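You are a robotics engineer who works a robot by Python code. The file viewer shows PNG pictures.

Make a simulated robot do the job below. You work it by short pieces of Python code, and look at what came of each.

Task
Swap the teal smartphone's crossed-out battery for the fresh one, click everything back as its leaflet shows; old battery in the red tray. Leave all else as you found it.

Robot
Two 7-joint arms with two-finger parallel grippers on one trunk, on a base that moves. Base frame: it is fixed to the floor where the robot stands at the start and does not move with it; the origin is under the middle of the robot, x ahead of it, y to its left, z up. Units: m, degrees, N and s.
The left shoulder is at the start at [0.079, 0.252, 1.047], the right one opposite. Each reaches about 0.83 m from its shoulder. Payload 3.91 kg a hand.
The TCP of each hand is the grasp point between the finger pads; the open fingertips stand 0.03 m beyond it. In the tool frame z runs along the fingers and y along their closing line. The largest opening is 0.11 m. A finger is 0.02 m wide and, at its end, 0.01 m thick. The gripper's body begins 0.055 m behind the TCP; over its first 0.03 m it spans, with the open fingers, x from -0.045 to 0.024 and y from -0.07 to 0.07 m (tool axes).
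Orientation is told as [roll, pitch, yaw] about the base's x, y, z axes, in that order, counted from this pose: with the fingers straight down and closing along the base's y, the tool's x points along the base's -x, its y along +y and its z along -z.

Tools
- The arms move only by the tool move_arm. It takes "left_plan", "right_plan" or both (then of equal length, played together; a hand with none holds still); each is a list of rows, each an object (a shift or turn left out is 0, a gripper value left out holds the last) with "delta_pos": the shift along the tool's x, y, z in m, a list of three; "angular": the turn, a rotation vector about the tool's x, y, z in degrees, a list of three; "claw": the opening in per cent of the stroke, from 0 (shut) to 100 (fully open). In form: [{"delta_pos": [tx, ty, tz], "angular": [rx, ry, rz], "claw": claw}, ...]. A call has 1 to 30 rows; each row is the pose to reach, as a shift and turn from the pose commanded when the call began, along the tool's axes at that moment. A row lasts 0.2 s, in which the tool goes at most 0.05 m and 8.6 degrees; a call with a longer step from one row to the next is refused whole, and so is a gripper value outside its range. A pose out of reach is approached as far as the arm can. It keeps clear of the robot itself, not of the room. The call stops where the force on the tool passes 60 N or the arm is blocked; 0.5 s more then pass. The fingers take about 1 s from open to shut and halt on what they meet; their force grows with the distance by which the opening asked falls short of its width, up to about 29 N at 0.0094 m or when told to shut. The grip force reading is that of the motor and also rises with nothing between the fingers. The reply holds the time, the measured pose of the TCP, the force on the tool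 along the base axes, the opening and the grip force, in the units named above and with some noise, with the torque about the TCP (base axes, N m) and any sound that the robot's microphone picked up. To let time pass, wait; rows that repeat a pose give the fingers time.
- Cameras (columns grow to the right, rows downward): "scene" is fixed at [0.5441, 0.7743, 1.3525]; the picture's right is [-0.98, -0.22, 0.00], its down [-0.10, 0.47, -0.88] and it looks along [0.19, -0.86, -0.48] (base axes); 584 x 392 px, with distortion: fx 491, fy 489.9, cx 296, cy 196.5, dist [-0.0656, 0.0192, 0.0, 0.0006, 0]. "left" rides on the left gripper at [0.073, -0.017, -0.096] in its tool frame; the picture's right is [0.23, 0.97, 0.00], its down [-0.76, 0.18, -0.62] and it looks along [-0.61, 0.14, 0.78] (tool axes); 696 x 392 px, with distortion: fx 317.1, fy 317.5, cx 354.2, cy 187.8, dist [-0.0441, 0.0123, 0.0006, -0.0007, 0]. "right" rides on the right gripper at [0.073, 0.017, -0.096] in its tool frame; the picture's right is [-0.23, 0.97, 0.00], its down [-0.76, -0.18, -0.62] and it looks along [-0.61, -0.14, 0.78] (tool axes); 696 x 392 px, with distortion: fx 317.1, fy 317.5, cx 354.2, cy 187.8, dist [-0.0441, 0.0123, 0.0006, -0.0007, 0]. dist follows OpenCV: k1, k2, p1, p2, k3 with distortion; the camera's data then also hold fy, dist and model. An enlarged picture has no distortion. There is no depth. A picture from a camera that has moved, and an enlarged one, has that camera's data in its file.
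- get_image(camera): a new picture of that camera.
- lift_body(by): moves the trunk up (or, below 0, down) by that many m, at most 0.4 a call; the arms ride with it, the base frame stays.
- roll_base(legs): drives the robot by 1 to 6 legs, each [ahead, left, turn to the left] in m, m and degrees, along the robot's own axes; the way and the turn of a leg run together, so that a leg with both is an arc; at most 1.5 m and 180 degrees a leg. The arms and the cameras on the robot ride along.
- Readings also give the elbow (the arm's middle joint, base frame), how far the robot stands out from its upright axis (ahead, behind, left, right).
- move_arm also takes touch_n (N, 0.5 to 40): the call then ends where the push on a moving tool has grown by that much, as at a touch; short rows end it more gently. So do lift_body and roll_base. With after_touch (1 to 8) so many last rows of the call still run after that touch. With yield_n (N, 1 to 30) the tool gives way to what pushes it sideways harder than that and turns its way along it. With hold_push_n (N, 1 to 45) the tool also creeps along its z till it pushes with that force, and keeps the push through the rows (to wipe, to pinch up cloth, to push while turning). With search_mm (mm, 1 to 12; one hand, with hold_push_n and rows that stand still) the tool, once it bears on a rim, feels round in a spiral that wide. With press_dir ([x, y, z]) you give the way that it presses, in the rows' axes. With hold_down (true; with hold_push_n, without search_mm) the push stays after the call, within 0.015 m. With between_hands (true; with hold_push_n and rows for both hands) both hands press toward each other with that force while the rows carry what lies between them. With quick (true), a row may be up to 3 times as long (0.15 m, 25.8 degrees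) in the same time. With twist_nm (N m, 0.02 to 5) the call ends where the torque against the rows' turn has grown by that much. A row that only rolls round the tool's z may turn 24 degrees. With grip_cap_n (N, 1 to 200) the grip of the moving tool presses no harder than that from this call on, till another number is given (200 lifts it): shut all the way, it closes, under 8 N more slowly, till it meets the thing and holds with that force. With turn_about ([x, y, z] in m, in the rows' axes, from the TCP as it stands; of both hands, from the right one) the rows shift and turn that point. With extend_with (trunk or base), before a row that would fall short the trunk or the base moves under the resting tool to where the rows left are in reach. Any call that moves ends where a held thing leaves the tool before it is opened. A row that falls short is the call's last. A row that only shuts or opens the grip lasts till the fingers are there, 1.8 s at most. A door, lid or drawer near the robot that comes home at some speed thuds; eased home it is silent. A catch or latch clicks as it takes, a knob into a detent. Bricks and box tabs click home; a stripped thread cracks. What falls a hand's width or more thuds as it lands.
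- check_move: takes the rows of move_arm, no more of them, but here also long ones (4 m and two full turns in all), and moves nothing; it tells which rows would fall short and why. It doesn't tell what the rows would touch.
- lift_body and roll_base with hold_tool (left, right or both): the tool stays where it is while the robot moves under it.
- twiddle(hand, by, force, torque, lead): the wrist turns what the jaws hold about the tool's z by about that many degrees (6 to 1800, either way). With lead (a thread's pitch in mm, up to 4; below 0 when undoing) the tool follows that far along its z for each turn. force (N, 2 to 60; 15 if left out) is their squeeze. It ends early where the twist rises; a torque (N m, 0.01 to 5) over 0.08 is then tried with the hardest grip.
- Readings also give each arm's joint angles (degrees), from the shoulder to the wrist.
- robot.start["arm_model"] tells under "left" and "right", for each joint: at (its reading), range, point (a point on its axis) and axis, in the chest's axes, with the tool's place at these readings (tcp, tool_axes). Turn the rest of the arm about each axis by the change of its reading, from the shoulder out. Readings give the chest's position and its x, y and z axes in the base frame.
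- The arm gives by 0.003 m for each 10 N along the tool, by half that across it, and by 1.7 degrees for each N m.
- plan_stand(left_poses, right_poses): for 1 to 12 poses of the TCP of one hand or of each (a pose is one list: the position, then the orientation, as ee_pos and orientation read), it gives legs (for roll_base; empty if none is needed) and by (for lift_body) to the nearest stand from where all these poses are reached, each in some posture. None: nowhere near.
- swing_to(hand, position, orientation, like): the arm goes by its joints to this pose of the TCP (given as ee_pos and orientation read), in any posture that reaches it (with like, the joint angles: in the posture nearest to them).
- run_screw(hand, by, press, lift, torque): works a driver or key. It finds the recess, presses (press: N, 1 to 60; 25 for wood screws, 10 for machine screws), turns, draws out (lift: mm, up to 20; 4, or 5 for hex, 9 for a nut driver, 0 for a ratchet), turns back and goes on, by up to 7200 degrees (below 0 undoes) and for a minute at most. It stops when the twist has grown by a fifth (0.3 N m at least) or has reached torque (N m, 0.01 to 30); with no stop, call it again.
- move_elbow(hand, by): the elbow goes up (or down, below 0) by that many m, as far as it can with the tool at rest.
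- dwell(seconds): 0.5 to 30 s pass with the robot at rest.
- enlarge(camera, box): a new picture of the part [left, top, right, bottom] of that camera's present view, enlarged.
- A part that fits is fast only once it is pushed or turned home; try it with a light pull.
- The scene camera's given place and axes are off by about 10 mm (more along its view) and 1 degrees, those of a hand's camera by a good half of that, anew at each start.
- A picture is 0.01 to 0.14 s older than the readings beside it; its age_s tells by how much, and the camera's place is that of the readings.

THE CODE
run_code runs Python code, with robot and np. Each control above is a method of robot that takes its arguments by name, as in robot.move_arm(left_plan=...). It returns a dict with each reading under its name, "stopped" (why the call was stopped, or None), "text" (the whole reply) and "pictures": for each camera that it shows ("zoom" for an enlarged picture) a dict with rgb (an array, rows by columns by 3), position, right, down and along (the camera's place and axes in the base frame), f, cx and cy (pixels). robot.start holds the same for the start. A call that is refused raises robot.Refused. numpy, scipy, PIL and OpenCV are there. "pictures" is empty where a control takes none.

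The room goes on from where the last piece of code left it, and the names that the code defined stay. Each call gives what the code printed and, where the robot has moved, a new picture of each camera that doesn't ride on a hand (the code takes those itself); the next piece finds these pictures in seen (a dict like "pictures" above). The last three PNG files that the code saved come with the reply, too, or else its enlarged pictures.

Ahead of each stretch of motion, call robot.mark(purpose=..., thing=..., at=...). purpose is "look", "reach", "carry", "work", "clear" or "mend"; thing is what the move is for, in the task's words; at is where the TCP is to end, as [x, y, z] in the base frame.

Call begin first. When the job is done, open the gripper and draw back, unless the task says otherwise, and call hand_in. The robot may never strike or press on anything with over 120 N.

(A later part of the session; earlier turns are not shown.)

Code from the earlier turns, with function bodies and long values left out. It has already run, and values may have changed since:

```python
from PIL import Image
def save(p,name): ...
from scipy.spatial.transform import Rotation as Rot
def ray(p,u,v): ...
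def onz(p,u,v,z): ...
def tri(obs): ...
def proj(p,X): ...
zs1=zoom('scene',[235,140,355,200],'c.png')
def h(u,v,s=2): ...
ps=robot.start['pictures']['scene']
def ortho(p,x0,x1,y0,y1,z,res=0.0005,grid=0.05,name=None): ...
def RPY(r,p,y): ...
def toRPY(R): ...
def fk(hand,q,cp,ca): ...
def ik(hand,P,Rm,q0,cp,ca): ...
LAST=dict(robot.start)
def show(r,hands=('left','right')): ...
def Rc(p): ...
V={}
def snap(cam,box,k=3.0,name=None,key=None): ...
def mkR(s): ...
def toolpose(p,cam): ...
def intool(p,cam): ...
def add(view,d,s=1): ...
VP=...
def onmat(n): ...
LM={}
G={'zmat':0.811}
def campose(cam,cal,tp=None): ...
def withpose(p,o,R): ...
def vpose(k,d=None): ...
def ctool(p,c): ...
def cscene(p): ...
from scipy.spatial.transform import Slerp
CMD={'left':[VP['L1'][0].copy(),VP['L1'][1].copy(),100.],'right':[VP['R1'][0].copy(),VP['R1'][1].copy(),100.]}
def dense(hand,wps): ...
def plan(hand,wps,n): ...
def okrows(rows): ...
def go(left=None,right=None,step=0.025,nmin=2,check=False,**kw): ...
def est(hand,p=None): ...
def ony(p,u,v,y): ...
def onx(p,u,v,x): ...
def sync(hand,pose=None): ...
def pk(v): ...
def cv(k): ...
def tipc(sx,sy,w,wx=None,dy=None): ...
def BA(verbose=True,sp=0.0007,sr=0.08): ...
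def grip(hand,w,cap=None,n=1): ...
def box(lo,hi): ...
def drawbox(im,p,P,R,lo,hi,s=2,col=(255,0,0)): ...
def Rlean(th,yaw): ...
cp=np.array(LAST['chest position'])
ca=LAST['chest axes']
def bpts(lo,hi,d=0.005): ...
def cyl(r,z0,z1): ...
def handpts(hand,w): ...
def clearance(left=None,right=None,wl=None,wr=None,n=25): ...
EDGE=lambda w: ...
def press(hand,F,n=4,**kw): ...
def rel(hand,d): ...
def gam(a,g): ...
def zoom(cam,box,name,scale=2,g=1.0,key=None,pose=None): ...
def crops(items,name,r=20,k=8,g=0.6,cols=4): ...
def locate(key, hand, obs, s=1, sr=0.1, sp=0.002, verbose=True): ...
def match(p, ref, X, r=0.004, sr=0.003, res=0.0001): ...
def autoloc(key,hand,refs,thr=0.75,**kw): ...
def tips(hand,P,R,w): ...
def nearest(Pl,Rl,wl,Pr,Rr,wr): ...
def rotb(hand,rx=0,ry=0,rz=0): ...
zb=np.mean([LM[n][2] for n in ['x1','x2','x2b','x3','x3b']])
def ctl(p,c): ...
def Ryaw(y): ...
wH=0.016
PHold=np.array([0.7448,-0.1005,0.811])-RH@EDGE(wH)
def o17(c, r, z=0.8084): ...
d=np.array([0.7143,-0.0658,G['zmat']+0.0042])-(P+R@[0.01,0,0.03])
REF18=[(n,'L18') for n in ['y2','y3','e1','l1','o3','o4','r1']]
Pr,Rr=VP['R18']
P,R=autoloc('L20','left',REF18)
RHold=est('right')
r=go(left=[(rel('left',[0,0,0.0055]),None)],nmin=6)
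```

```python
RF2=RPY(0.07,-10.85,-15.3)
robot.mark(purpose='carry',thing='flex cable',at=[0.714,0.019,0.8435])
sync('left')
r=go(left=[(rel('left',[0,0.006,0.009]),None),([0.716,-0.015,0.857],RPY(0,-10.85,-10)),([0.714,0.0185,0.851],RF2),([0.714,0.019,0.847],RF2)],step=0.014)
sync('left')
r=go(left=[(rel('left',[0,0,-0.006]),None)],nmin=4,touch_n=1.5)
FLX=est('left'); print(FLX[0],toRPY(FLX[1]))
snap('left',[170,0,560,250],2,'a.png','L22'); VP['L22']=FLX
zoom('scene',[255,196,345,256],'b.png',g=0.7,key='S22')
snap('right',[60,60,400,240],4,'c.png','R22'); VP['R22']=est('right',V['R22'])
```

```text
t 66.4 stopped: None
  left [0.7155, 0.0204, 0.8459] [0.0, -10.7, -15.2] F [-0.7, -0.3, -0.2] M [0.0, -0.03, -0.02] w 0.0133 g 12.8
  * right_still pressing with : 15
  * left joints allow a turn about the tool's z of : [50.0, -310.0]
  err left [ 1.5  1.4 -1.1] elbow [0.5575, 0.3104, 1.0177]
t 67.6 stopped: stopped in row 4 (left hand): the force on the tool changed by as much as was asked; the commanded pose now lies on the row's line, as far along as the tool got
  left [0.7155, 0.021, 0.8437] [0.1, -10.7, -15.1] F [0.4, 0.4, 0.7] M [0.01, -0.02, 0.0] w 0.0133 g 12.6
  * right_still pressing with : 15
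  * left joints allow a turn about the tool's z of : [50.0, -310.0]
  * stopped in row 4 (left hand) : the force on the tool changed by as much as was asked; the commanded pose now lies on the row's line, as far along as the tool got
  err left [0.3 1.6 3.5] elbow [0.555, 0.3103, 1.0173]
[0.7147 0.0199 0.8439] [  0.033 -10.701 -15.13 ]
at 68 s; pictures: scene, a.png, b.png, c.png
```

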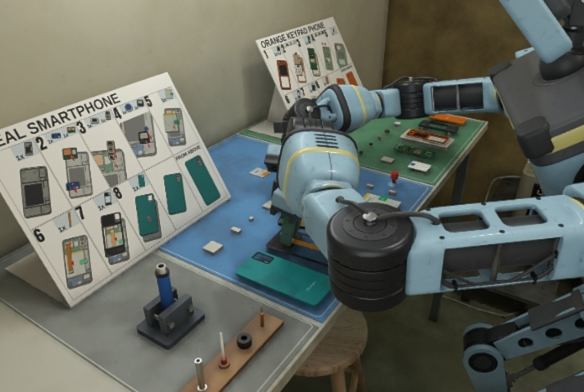

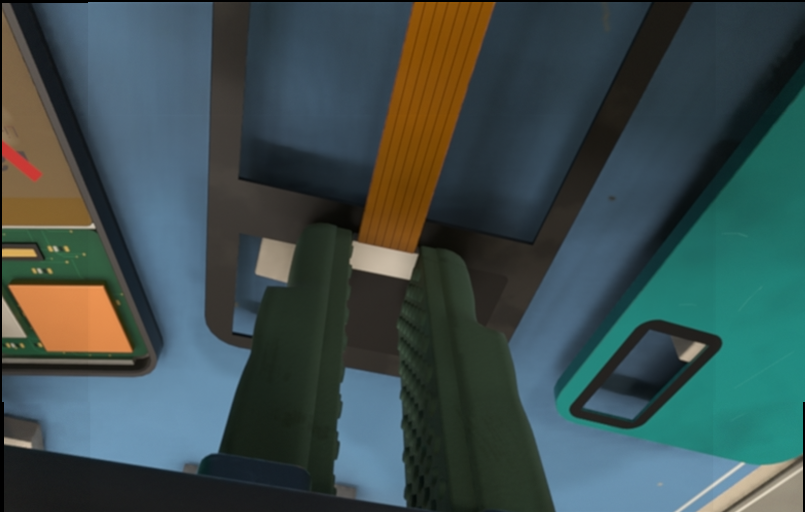

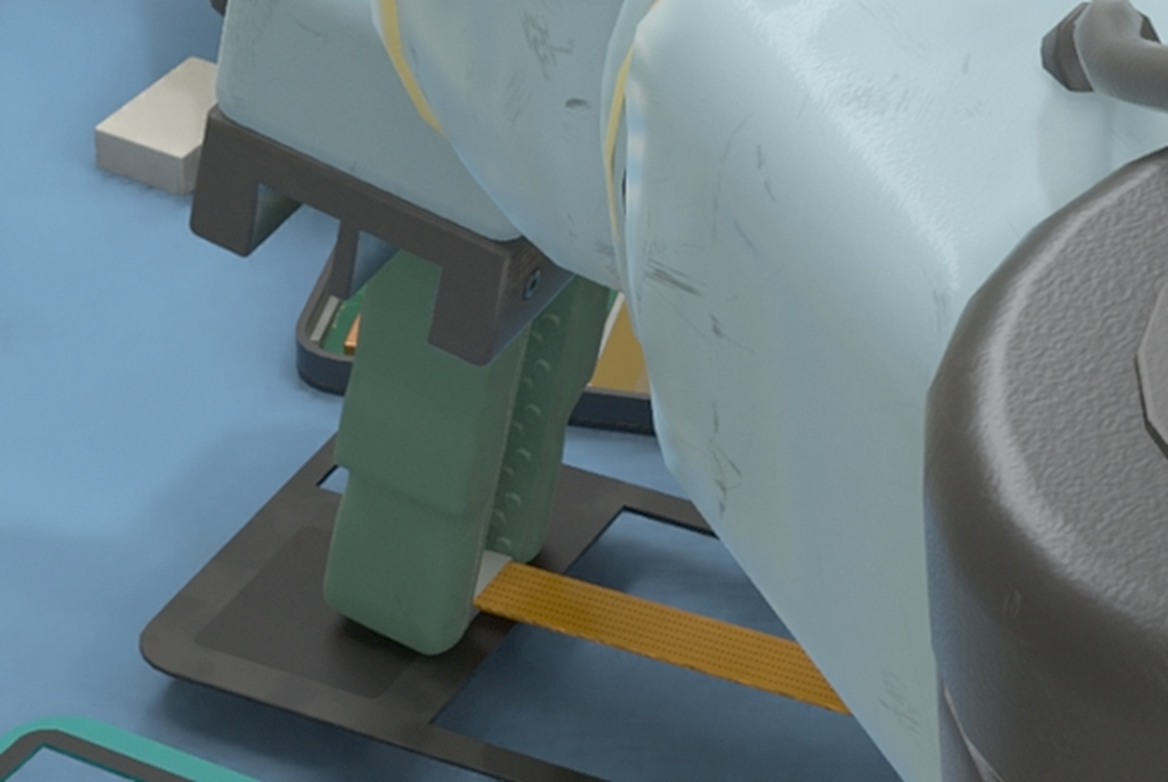

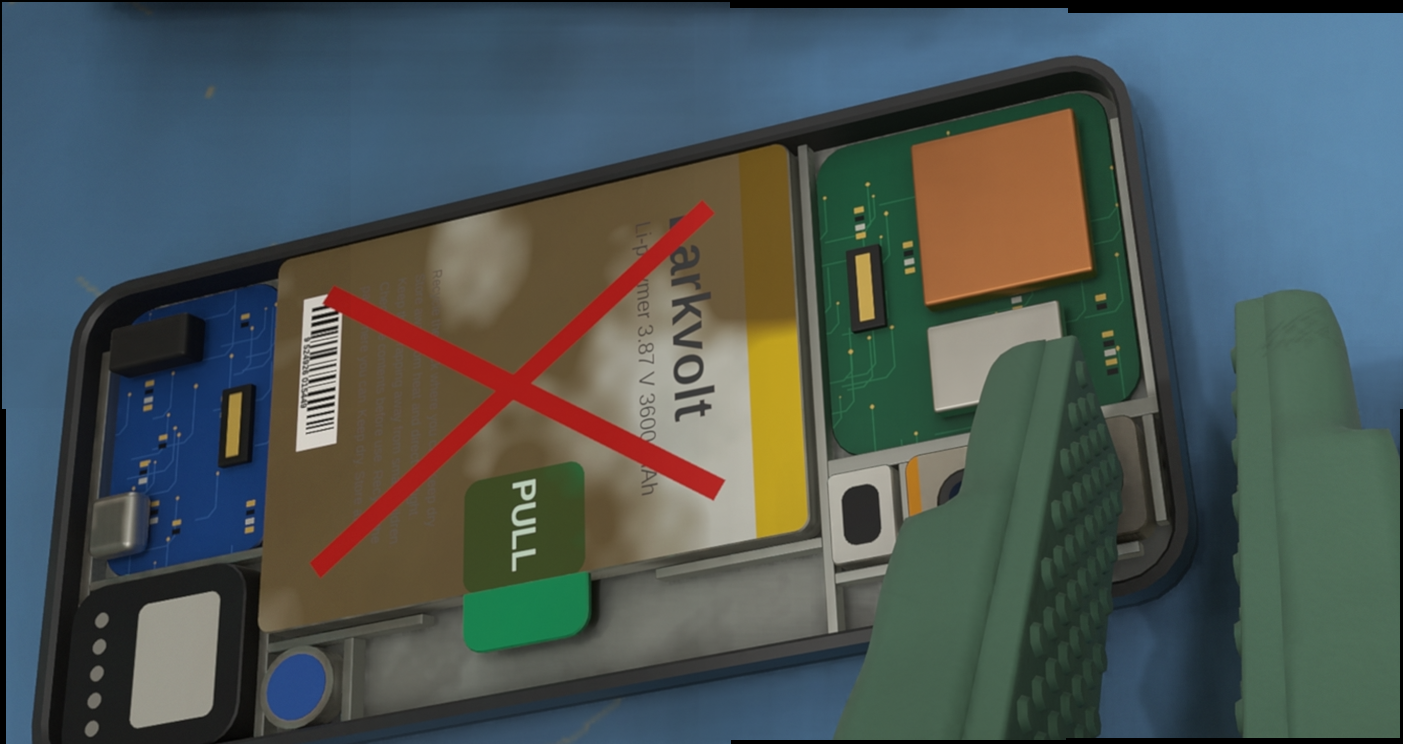

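```python
for n in ['x1']: LM['y1']=onz(cv('R17'),*o17(405,497),zb)
LM['u1']=onz(cv('R17'),*o17(152,220),0.805); LM['u2']=onz(cv('R17'),*o17(302,405),0.805); LM['u3']=onz(cv('R17'),*o17(282,155),0.805)
REF17=[(n,'R17') for n in ['y1','y2','y3','b1','b2','b3','o2','o4','e1','u1','u2','u3']]
P,R=autoloc('R22','right',REF17)
for n,uv in {'d3':(210,92)}.items(): print(onz(cv('R22'),*uv,G['zmat']),LM[n])
RHL=Ryaw(-1)@Rot.from_euler('x',-50,degrees=True).as_matrix()@RPY(0,0,90)
EDGEL=lambda w: np.array([-0.0097,(w/2+0.0055),0.03])
wL=0.02; PHL=np.array([0.742,-0.056,0.8078])-RHL@EDGEL(wL); print(PHL,toRPY(RHL))
RB=RPY(0,0,-90.9); TB=np.array([0.6696,-0.0705,0.8366])
nearest(PHL,RHL,wL,TB,RB,0.086); nearest(PHL,RHL,wL,TB+[0,0,0.012],RB,0.086); nearest(PHL+[0,0,0.006],RHL,wL,TB+[0,0,0.008],RB,0.086)
q,e=ik('left',PHL,RHL,np.array(LAST['left_joint angles']),cp,ca); print(q.round(),e,fk('left',q,cp,ca)[2][3])
sync('left',FLX)
CMD['right'][0]=np.array([0.7588,-0.1184,0.827]); CMD['right'][1]=RHold[1]
def slerp(A,B,t): return Slerp([0,1],Rot.from_matrix([A,B]))(t).as_matrix()
wl=[(rel('left',[0,0,0.018]),None),([0.745,0.03,0.878],slerp(CMD['left'][1],RHL,0.5)),(PHL+[0,0.018,0.022],RHL),(PHL+[0,0,0.006],RHL,wL)]
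wr=[(rel('right',[0,0,0.028]),None),([0.70,-0.105,0.872],slerp(CMD['right'][1],RB,0.6),0.06),(TB+[0,-0.002,0.02],RB,0.086),(TB+[0,0,0.009],RB,0.086)]
clearance(wl,wr,wl=0.02); go(left=wl,right=wr,check=True)
```

```text
R22 [ 0.759  -0.119   0.8366] [  0.53  52.99 -90.67] d [-0.2  0.   0.2] res 3.1 n 10
   [('y1', 1.0), ('y2', 1.0), ('y3', 1.0), ('b1', 0.44), ('b2', 0.6), ('b3', 0.96), ('o2', 0.95), ('o4', 0.98), ('e1', 1.0), ('u1', 0.99), ('u2', 0.88), ('u3', 0.98)]
[ 0.6089 -0.0033  0.8019] [ 0.6084 -0.0031  0.8019]
[ 0.7578 -0.0395  0.8345] [-0. 50. 89.]
gap 2.0 L tool [ 0.0205  0.0414 -0.105 ] R tool [ 0.1    0.046 -0.083] at [0.7172 0.0288 0.9196]
gap 9.1 L tool [0.011 0.026 0.008] R tool [0.011 0.059 0.008] at [ 0.7288 -0.0604  0.8406]
gap 1.7 L tool [ 0.025   0.0414 -0.105 ] R tool [ 0.0953  0.046  -0.083 ] at [0.7171 0.024  0.9276]
[101.  23. -69.  77. -76.  61. -51.] 0.003238846226571098 [0.5358 0.3168 0.9354]
gap mm [85 86 83 81 81 81 82 81 81 79 66 50 38 34 31 28 26 26 20 11 16 25 19  9  2] 
low L 0.8126 low R 0.8006
26 every row is in reach
at 68 s; pictures: scene
```

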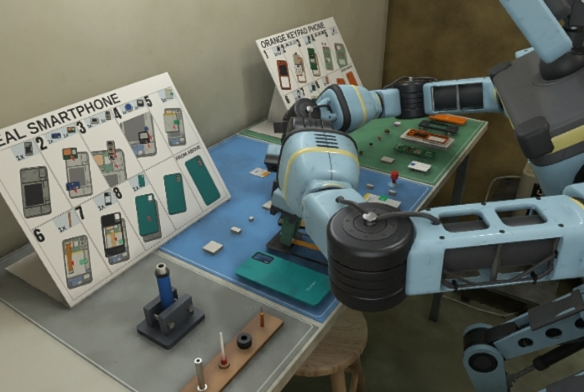

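```python
RHL=Ryaw(-19)@Rot.from_euler('x',-50,degrees=True).as_matrix()@RPY(0,0,90)
wL=0.023; PHL=np.array([0.742,-0.056,0.8078])-RHL@EDGEL(wL); print(PHL,toRPY(RHL))
nearest(PHL,RHL,wL,TB,RB,0.086); nearest(PHL,RHL,wL,TB+[0,0,0.012],RB,0.086); nearest(PHL+[0,0,0.006],RHL,wL,TB+[0,0,0.008],RB,0.086)
q,e=ik('left',PHL,RHL,np.array(LAST['left_joint angles']),cp,ca); print(q.round(),e,fk('left',q,cp,ca)[2][3],fk('left',q,cp,ca)[2][5])
A=PHL+handpts('left',wL)@RHL.T; print(A[A[:,2]<0.8105].round(4))
wl=[(rel('left',[0,0,0.018]),None),([0.75,0.03,0.878],slerp(CMD['left'][1],RHL,0.55)),(PHL+[0.006,0.014,0.020],RHL),(PHL+[0,0,0.006],RHL,wL)]
clearance(wl,wr,wl=0.023); go(left=wl,right=wr,check=True)
print('vise top',tri([(cscene(ps),161,267)])[0] if False else onz(cscene(ps),172,335,0.802))
```

```text
[ 0.7635 -0.0457  0.8345] [-0. 50. 71.]
gap 5.8 L tool [0.01   0.0225 0.0245] R tool [0.0083 0.059  0.008 ] at [ 0.7287 -0.0632  0.8286]
gap 9.1 L tool [0.01   0.0225 0.03  ] R tool [0.0043 0.054  0.0245] at [ 0.7237 -0.0671  0.8241]
gap 6.4 L tool [0.01   0.0225 0.0217] R tool [0.011 0.059 0.008] at [ 0.7288 -0.0604  0.8366]
[104.  13. -66.  57. -69.  78. -74.] 0.0020938285607004503 [0.5534 0.2618 0.946 ] [0.8109 0.0919 0.9567]
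[[ 0.7479 -0.0556  0.8093]
 [ 0.7473 -0.0576  0.8076]
 [ 0.7467 -0.0593  0.8098]
 [ 0.7453 -0.0547  0.8093]
 [ 0.7447 -0.0567  0.8076]
 [ 0.7441 -0.0584  0.8098]
 [ 0.7427 -0.0538  0.8093]
 [ 0.7421 -0.0558  0.8076]
 [ 0.7415 -0.0576  0.8098]
 [ 0.7401 -0.0529  0.8093]
 [ 0.7395 -0.0549  0.8076]
 [ 0.7389 -0.0567  0.8098]
 [ 0.7375 -0.052   0.8093]
 [ 0.7369 -0.054   0.8076]
 [ 0.7363 -0.0558  0.8098]
 [ 0.7801 -0.0667  0.8093]
 [ 0.7794 -0.0687  0.8076]
 [ 0.7788 -0.0704  0.8098]
 [ 0.7775 -0.0658  0.8093]
 [ 0.7768 -0.0678  0.8076]
 [ 0.7762 -0.0695  0.8098]
 [ 0.7749 -0.0649  0.8093]
 [ 0.7742 -0.0669  0.8076]
 [ 0.7736 -0.0686  0.8098]
 [ 0.7723 -0.064   0.8093]
 [ 0.7716 -0.066   0.8076]
 [ 0.771  -0.0677  0.8098]
 [ 0.7697 -0.0631  0.8093]
 [ 0.769  -0.0651  0.8076]
 [ 0.7684 -0.0668  0.8098]]
gap mm [84 84 82 80 78 79 80 81 78 74 68 54 41 35 31 26 21 24 23 19 28 37 27 16  7] 
low L 0.8126 low R 0.8006
23 every row is in reach
vise top [0.8376 0.2846 0.802 ]
at 68 s; pictures: scene
```

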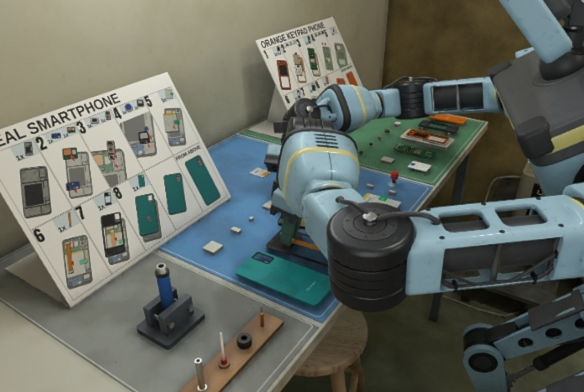

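```python
V['LF']=V['L22']
robot.mark(purpose='clear',thing='flex cable',at=[0.7147,0.02,0.862])
r=grip('left',0.023,cap=200)
robot.mark(purpose='reach',thing='crossed-out battery',at=[float(a) for a in TB])
r=go(left=wl,right=wr,step=0.028)
snap('right',[150,0,540,270],3,'a.png','R23'); VP['R23']=est('right',V['R23'])
REF22=[(n,'R22') for n in ['y1','y2','y3','b1','b2','b3','o2','o4','e1','u1','u2','u3']]
P,R=autoloc('R23','right',REF22)
snap('left',[240,40,640,250],2,'b.png','L23'); VP['L23']=est('left',V['L23'])
Pl,Rl=autoloc('L23','left',REF22); print('L edge',Pl+Rl@EDGEL(wL))
```

```text
t 68.2 stopped: None
  left [0.7142, 0.0198, 0.8434] [0.0, -10.7, -15.1] F [-0.7, -1.3, 1.3] M [0.01, 0.04, 0.02] w 0.0233 g 0.3
  * left_mean force : [0.0, -0.38, 1.72]
  * right_mean force : [-0.24, 0.06, 14.22]
  * right_still pressing with : 15
  * left joints allow a turn about the tool's z of : [50.0, -310.0]
t 73.8 stopped: None
  left [0.7621, -0.0468, 0.8418] [-0.5, 50.0, 70.4] F [0.3, 0.6, 0.3] M [-0.02, -0.01, 0.01] w 0.0234 g 0.1
  right [0.6715, -0.0701, 0.8465] [0.0, 0.2, -91.0] F [0.6, 0.5, -0.1] M [-0.03, -0.01, 0.04] w 0.0855 g 0.0
  * left joints allow a turn about the tool's z of : [100.0, -280.0]
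  * right joints allow a turn about the tool's z of : [180.0, -150.0]
  err left [-1.4 -1.1  1.3] elbow [0.5551, 0.2619, 0.9477]
  err right [1.9 0.4 0.9] elbow [0.564, -0.3605, 1.0588]
R23 [ 0.6704 -0.0709  0.8468] [  0.07   0.15 -91.07] d [-0.  -0.6 -0.2] res 2.2 n 7
   [('y1', 0.97), ('y2', 0.99), ('y3', 0.97), ('b1', 0.85), ('b2', 0.62), ('b3', 0.23), ('o2', 0.63), ('o4', 0.84), ('e1', 0.63), ('u1', 0.84), ('u2', 0.62), ('u3', 0.95)]
L23 [ 0.7624 -0.0465  0.841 ] [-0.54 50.01 70.43] d [ 0.2  0.7 -0.3] res 0.6 n 8
   [('y1', 0.96), ('y2', 0.12), ('y3', 0.98), ('b1', 0.22), ('b2', 0.35), ('b3', 0.87), ('o2', 0.88), ('o4', 0.22), ('e1', 0.96), ('u1', 0.86), ('u2', 0.93), ('u3', 0.87)]
L edge [ 0.741  -0.0568  0.8142]
at 74 s; pictures: scene, a.png, b.png
```

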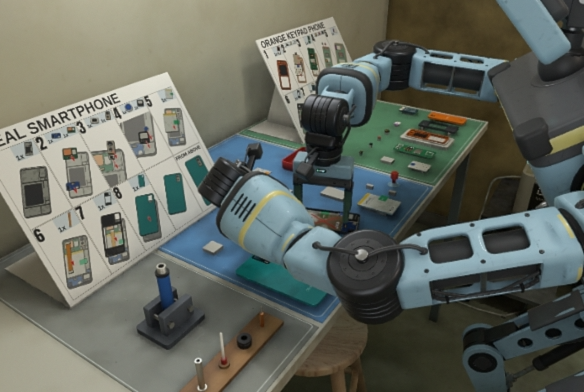

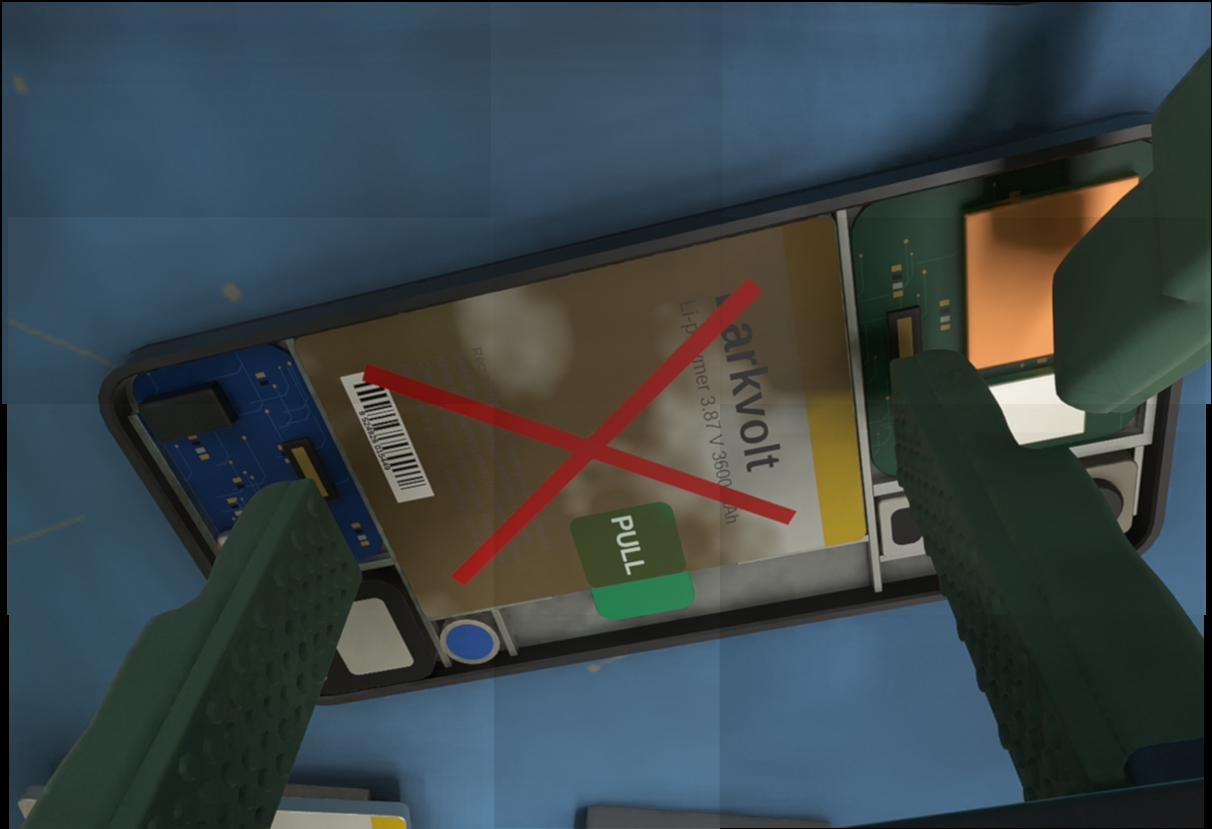

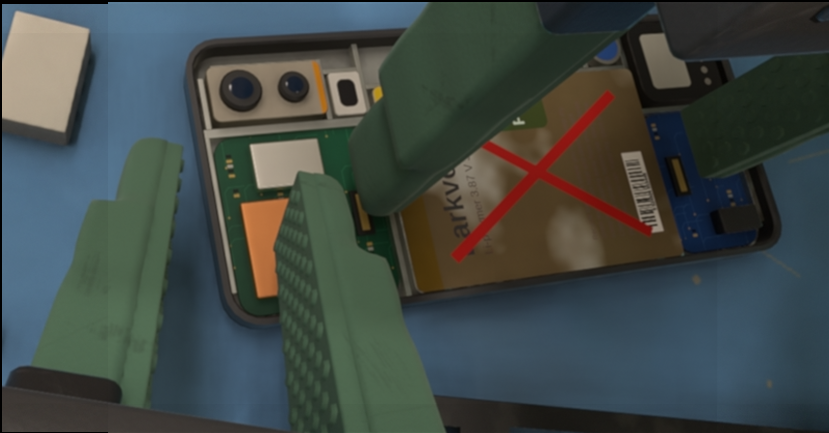

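```python
c23=cv('R23'); c22=cv('R22')
for n,a,b in [('sockN',(311,470),(233,425)),('sockF_left',(905,317),(861,252)),('ribF',(841,211),(803,146)),('ribFr',(877,591),(833,631))]:
    X,e=tri([(c23,*a),(c22,*b)]); print(n,X,round((X[2]-G['zmat'])*1000,1),(np.array(e)*1000).round(2))
print('sockF',onz(c22,865,286,0.8062))
for uv in [(305,355),(418,605),(836,225),(867,530),(520,601),(780,551)]: print(onz(c23,*uv,zb))
for uv in [(320,248),(720,157)]: print(onz(c22,*uv,zb))
sync('right',vpose('R23'))
r=go(right=[([0.6694,-0.0705,0.841],None),([0.6694,-0.0705,0.8352],None)],nmin=5,touch_n=2)
snap('right',[150,60,540,235],3,'a.png','R24'); VP['R24']=est('right',V['R24'])
REF23=[(n,'R23') for n in ['y1','y2','y3','b1','o1','u1','u3']]
P,R=autoloc('R24','right',REF23); print(tips('right',P,R,0.085))
```

```text
sockN [ 0.6213 -0.0648  0.8058] 3.9 [0.26 0.26]
sockF_left [ 0.7184 -0.0611  0.8065] 4.7 [0.05 0.05]
ribF [ 0.7112 -0.0433  0.8069] 5.0 [0.26 0.26]
ribFr [ 0.7101 -0.1121  0.8066] 4.7 [0.3 0.3]
sockF [ 0.7183 -0.066   0.8062]
[ 0.6311 -0.0447  0.8084]
[ 0.6291 -0.0941  0.8084]
[ 0.7099 -0.0446  0.8084]
[ 0.7092 -0.0968  0.8084]
[ 0.6472 -0.0976  0.8084]
[ 0.6942 -0.0977  0.8084]
[ 0.6369 -0.0415  0.8084]
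[ 0.6999 -0.0429  0.8084]
t 75.5 stopped: stopped in row 5 (right hand): the force on the tool changed by as much as was asked; the commanded pose now lies on the row's line, as far along as the tool got
  right [0.6688, -0.0694, 0.8364] [0.0, 0.2, -91.1] F [-0.1, 0.2, 0.1] M [0.02, -0.03, 0.0] w 0.0855 g 0.1
  * right joints allow a turn about the tool's z of : [180.0, -150.0]
  * stopped in row 5 (right hand) : the force on the tool changed by as much as was asked; the commanded pose now lies on the row's line, as far along as the tool got
  err right [-0.6  1.1  1.2] elbow [0.5671, -0.3599, 1.0506]
R24 [ 0.6686 -0.0702  0.8365] [  0.06   0.18 -91.12] d [-0.1  0.   0.2] res 0.2 n 7
   [('y1', 1.0), ('y2', 1.0), ('y3', 0.99), ('b1', 0.97), ('o1', 0.99), ('u1', 0.99), ('u3', 0.98)]
[np.float64(4.58), np.float64(4.52), np.float64(4.67), np.float64(4.61)]
at 76 s; pictures: scene, a.png
```

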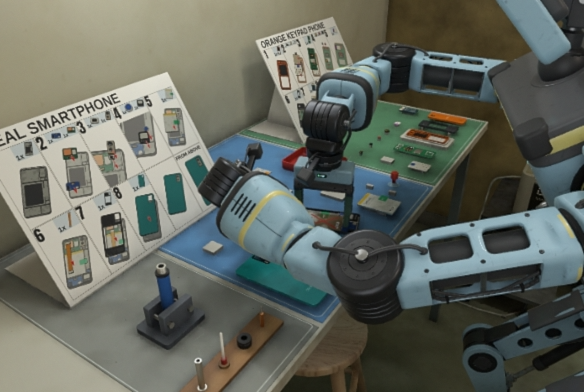

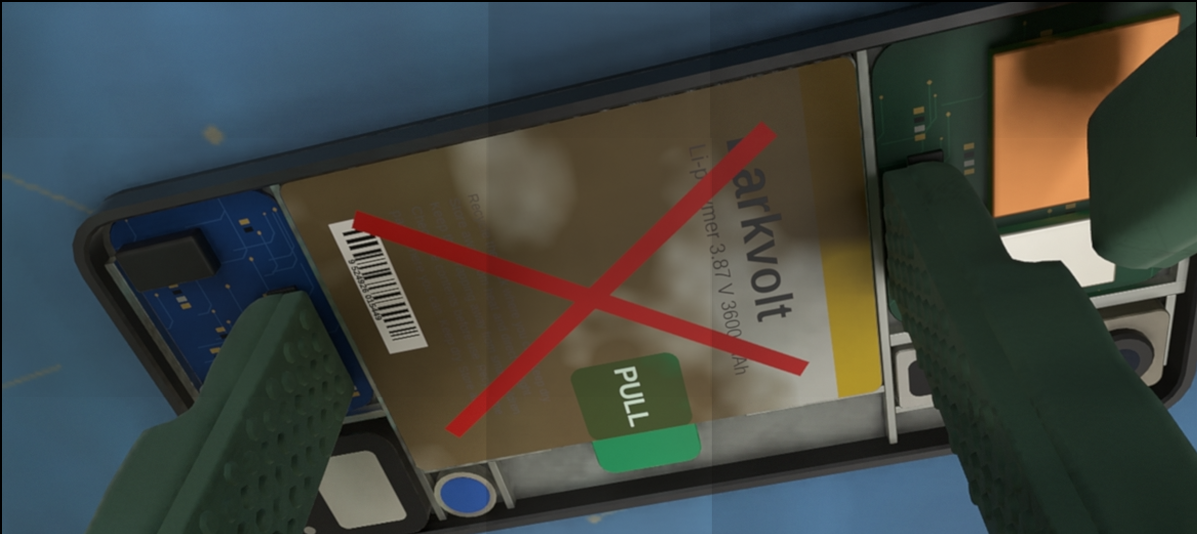

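```python
sync('right',vpose('R24'))
r=go(right=[(rel('right',[0.001,0,0.0002]),None)],nmin=1)
r=grip('right',0.069,cap=22)
snap('right',[150,60,540,235],3,'a.png','R25'); VP['R25']=est('right',V['R25'])
P,R=autoloc('R25','right',REF23); print(tips('right',P,R,0.08))
```

```text
t 76.0 stopped: None
  right [0.6696, -0.0702, 0.8366] [0.0, 0.1, -91.1] F [-0.1, 0.6, 1.1] M [0.01, -0.05, 0.04] w 0.0855 g 0.2
  * right joints allow a turn about the tool's z of : [180.0, -150.0]
  err right [-0.   0.  -0.1] elbow [0.5647, -0.3592, 1.0544]
t 76.8 stopped: None
  right [0.6694, -0.0701, 0.8368] [-0.1, 0.1, -91.0] F [-0.1, -0.4, 0.1] M [-0.01, -0.03, -0.04] w 0.0791 g 20.0
  * left_mean force : [0.15, -0.14, 0.16]
  * right_mean force : [0.03, -0.09, 0.36]
  * right joints allow a turn about the tool's z of : [180.0, -150.0]
R25 [ 0.6695 -0.07    0.8366] [ -0.04   0.1  -91.08] d [ 0.1 -0.3 -0.2] res 0.8 n 7
   [('y1', 1.0), ('y2', 1.0), ('y3', 0.99), ('b1', 0.94), ('o1', 0.99), ('u1', 0.99), ('u3', 0.98)]
[np.float64(4.78), np.float64(4.75), np.float64(4.72), np.float64(4.69)]
at 77 s; pictures: scene, a.png
```

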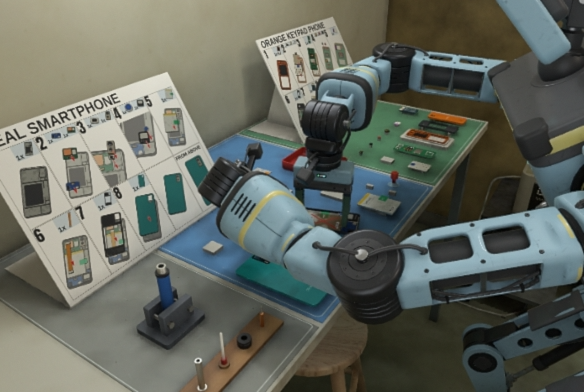

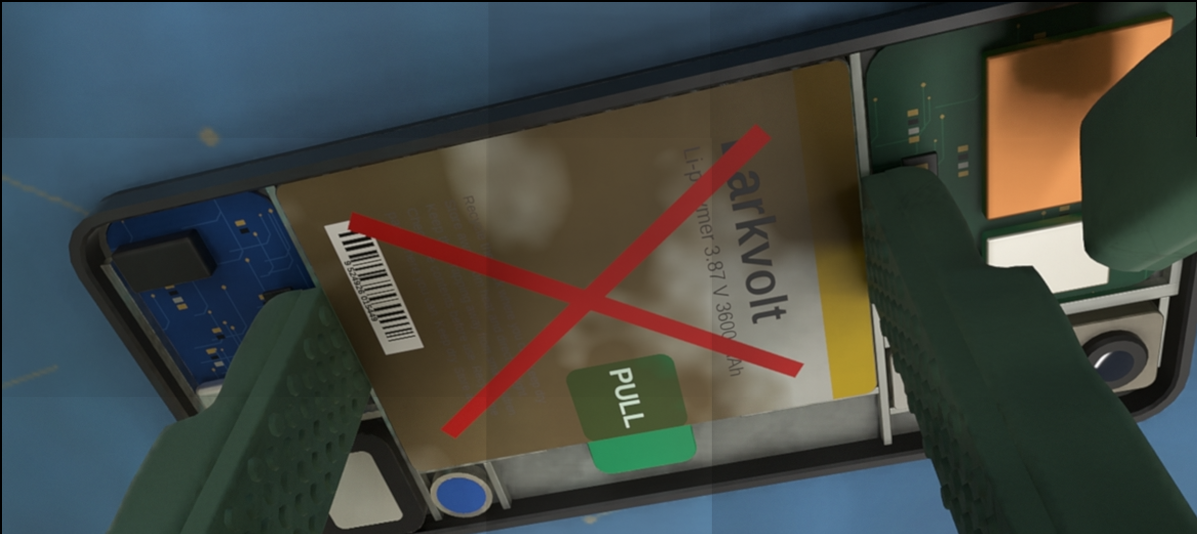

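```python
sync('left',vpose('L23'))
robot.mark(purpose='work',thing='hold the smartphone body down',at=[float(a) for a in PHL])
r=go(left=[(rel('left',[-0.001,0,-0.0095]),None)],nmin=4,touch_n=3)
LHold=est('left'); print('L edge',LHold[0]+LHold[1]@EDGEL(wL))
r=press('left',20,hold_down=True)
robot.mark(purpose='work',thing='crossed-out battery',at=[0.6695,-0.07,0.844])
sync('right',vpose('R25'))
r=go(right=[(rel('right',[0,0,0.007]),None)],nmin=7); show(r,['left'])
snap('right',[150,30,540,235],3,'a.png','R26'); zoom('left',[280,30,640,232],'b.png',g=0.7); zoom('scene',[295,190,375,243],'c.png',g=0.7);
```

```text
t 78.3 stopped: stopped in row 4 (left hand): the force on the tool changed by as much as was asked; the commanded pose now lies on the row's line, as far along as the tool got
  left [0.7621, -0.0477, 0.8351] [-0.5, 50.0, 70.5] F [0.3, -0.8, 0.4] M [0.01, 0.0, 0.0] w 0.0234 g 0.1
  * left joints allow a turn about the tool's z of : [100.0, -280.0]
  * stopped in row 4 (left hand) : the force on the tool changed by as much as was asked; the commanded pose now lies on the row's line, as far along as the tool got
  err left [ 0.7 -1.2  3.6] elbow [0.5507, 0.2638, 0.945]
L edge [ 0.7404 -0.0586  0.8082]
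t 79.2 stopped: None
  left [0.7611, -0.047, 0.8332] [-0.7, 51.0, 70.2] F [-0.2, 0.0, 19.7] M [-0.27, 0.37, 0.05] w 0.0232 g 0.0
  right [0.6691, -0.0688, 0.8359] [0.1, 0.2, -91.0] F [1.6, 0.1, 0.0] M [-0.05, -0.04, 0.02] w 0.0791 g 19.7
  * left_mean force : [0.12, 0.01, 11.97]
  * left_still pressing with : 20
  * right_mean force : [0.71, 0.25, -0.06]
  * left joints allow a turn about the tool's z of : [90.0, -280.0]
t 81.6 stopped: None
  right [0.6695, -0.0694, 0.8436] [0.0, 0.2, -91.1] F [0.1, -0.3, -1.6] M [0.02, 0.03, 0.03] w 0.0791 g 19.8
  * left_still pressing with : 20
  * right joints allow a turn about the tool's z of : [180.0, -150.0]
  err right [-0.   0.6 -0. ] elbow [0.5672, -0.3614, 1.0562]
t 81.6 stopped: None
  left [0.761, -0.0469, 0.8331] [-0.6, 51.1, 70.4] F [0.0, 0.1, 20.1] M [-0.23, 0.37, -0.02] w 0.0232 g 0.0
  * left_still pressing with : 20
  * right joints allow a turn about the tool's z of : [180.0, -150.0]
at 82 s; pictures: scene, a.png, b.png, c.png
```

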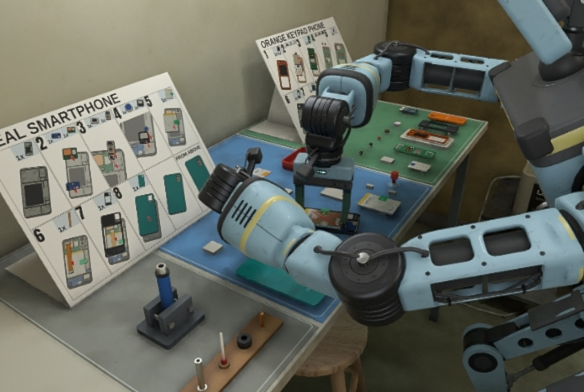

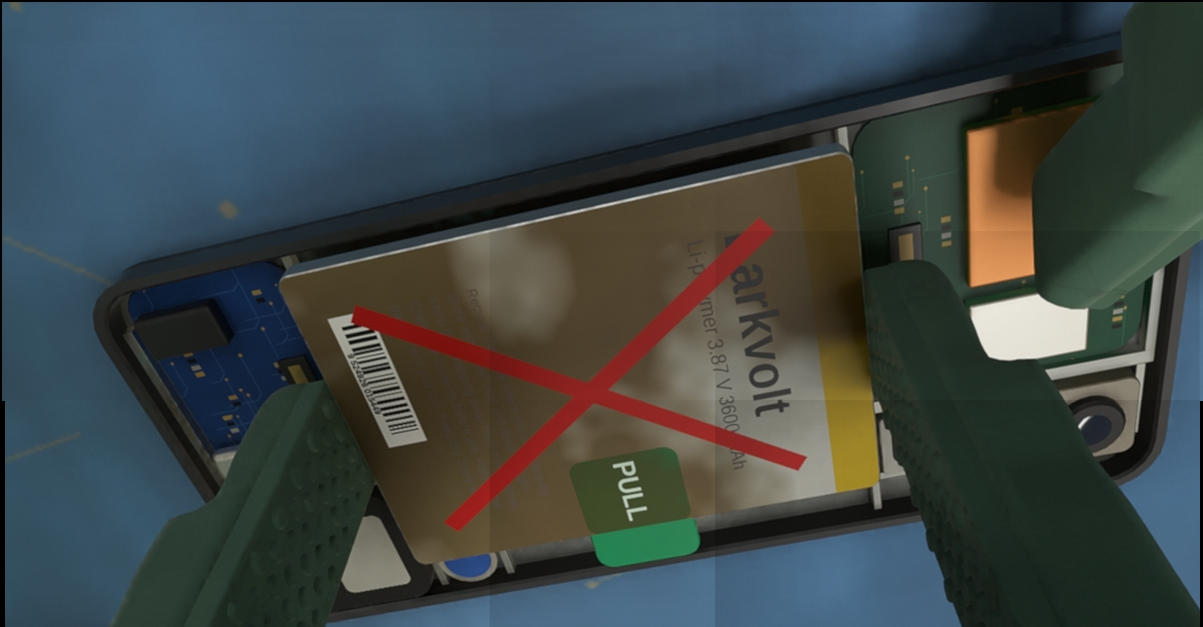

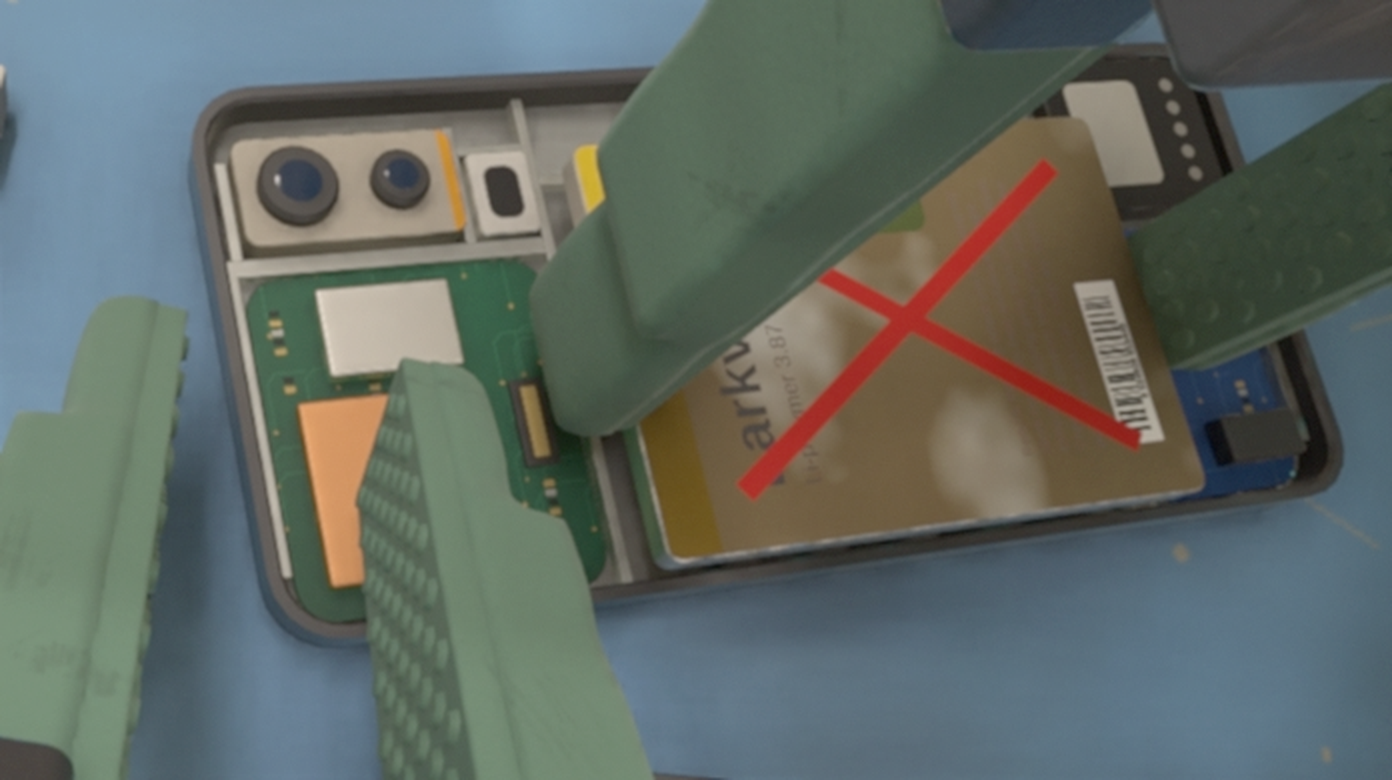

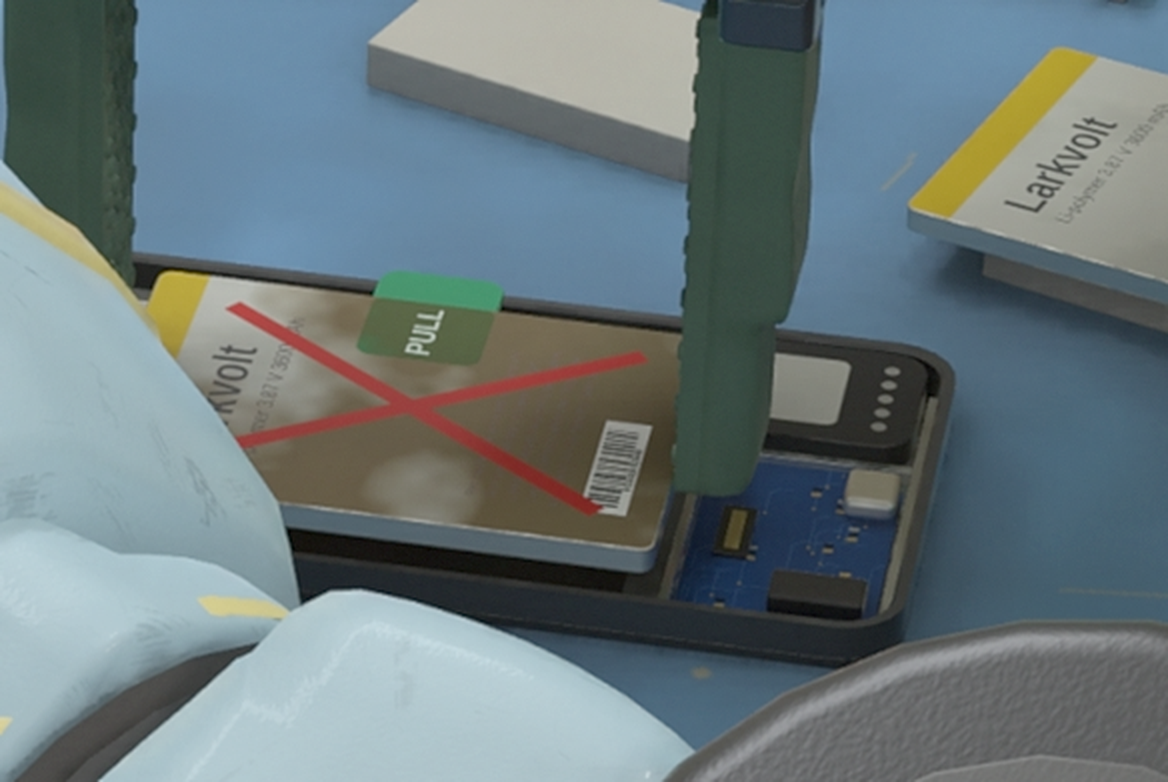

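```python
sT=cscene(zs1); a=onz(sT,*h(880,499),G['zmat']); print(a, ony(sT,*h(884,424),a[1]))
zr=ony(sT,*h(884,424),a[1])[2]
i1=ortho(cv('R1'),0.64,0.84,-0.42,-0.24,zr,res=0.0003,grid=0.02); i2=ortho(sT,0.64,0.84,-0.42,-0.24,zr,res=0.0003,grid=0.02)
Image.fromarray(np.hstack([i1,i2])).save('a.png')
for z in (0.8135,0.814,0.8145):
    X=onz(cv('R1'),490,118,z); _,sc,Y=match(cv('L1'),cv('R1'),X,r=0.008); print(z,((Y-X)*1000).round(2),sc)
i1=ortho(cv('R1'),0.50,0.62,-0.215,-0.10,0.8143,res=0.0002,grid=0.01); i2=ortho(cv('L1'),0.50,0.62,-0.215,-0.10,0.8143,res=0.0002,grid=0.01)
Image.fromarray(np.hstack([i1,i2])).save('b.png')
```

```text
[ 0.6934 -0.254   0.8019] [ 0.693  -0.254   0.8225]
0.8135 [-0.1 -0.8  0. ] 0.9184786081314087
0.814 [ 0.  -0.4  0. ] 0.9200695157051086
0.8145 [0.  0.1 0. ] 0.9216420650482178
at 82 s; pictures: a.png, b.png
```

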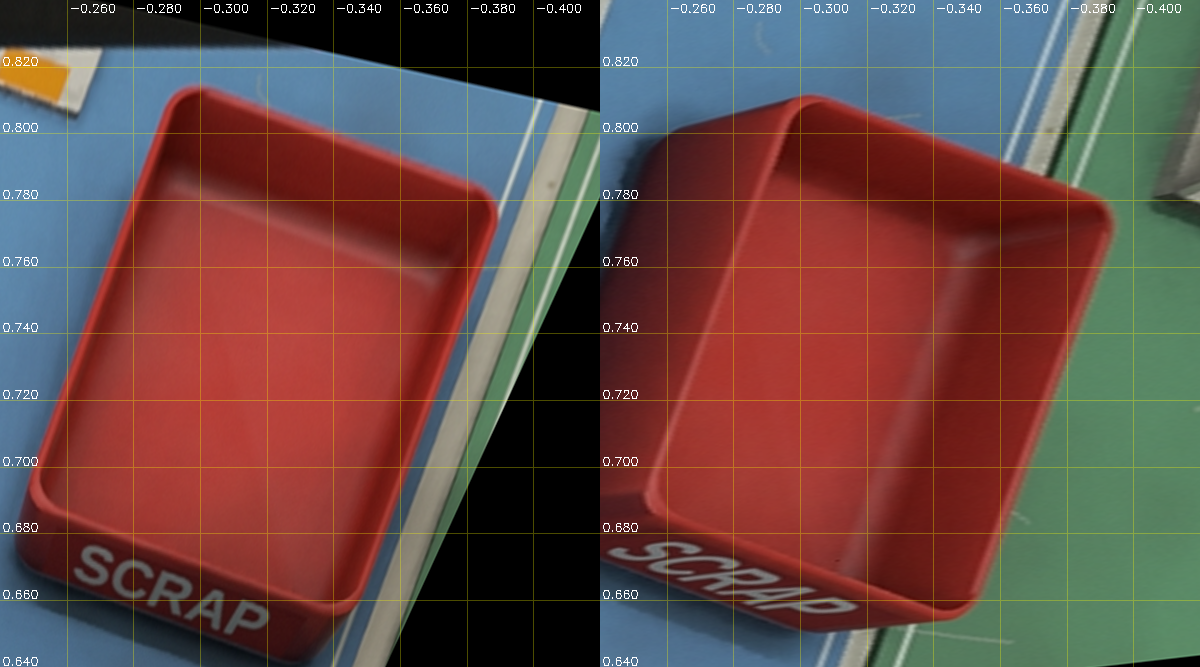

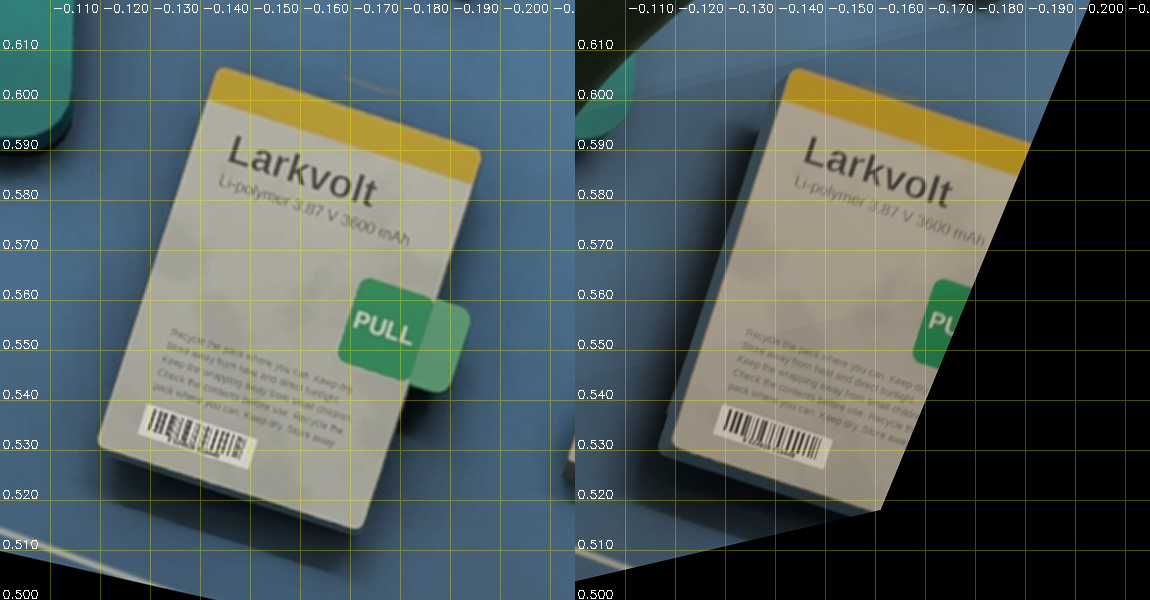

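```python
sync('right'); sync('left')
RTr=RPY(0,0,-109.3)
wr=[(rel('right',[-0.001,-0.012,0.014]),None),([0.682,-0.18,0.878],RPY(0,0,-98)),([0.727,-0.298,0.875],RTr),([0.7325,-0.3145,0.858],RTr),([0.7325,-0.3145,0.843],RTr)]
clearance(None,wr)
robot.mark(purpose='carry',thing='crossed-out battery',at=[0.7325,-0.3145,0.837])
r=go(right=wr,step=0.024)
p=robot.get_image(camera='right')['pictures']['right']; save(p,'a.png')
snap('left',[280,30,650,235],3,'b.png','L26'); VP['L26']=est('left',V['L26'])
```

```text
gap mm [ 13  16  19  27  36  33  29  25  27  35  45  55  66  76  87  97 108 118 127 136 144 152 161 164 164] 
low L 0.8064 low R 0.813
t 84.5 stopped: None
  right [0.7317, -0.3157, 0.8428] [0.0, -0.1, -109.1] F [0.7, -0.1, 0.0] M [0.05, 0.03, 0.02] w 0.0791 g 19.3
  * left_still pressing with : 20
  * right joints allow a turn about the tool's z of : [200.0, -140.0]
  err right [-0.8 -1.2 -0.2] elbow [0.4943, -0.507, 1.0499]
at 84 s; pictures: scene, a.png, b.png
```

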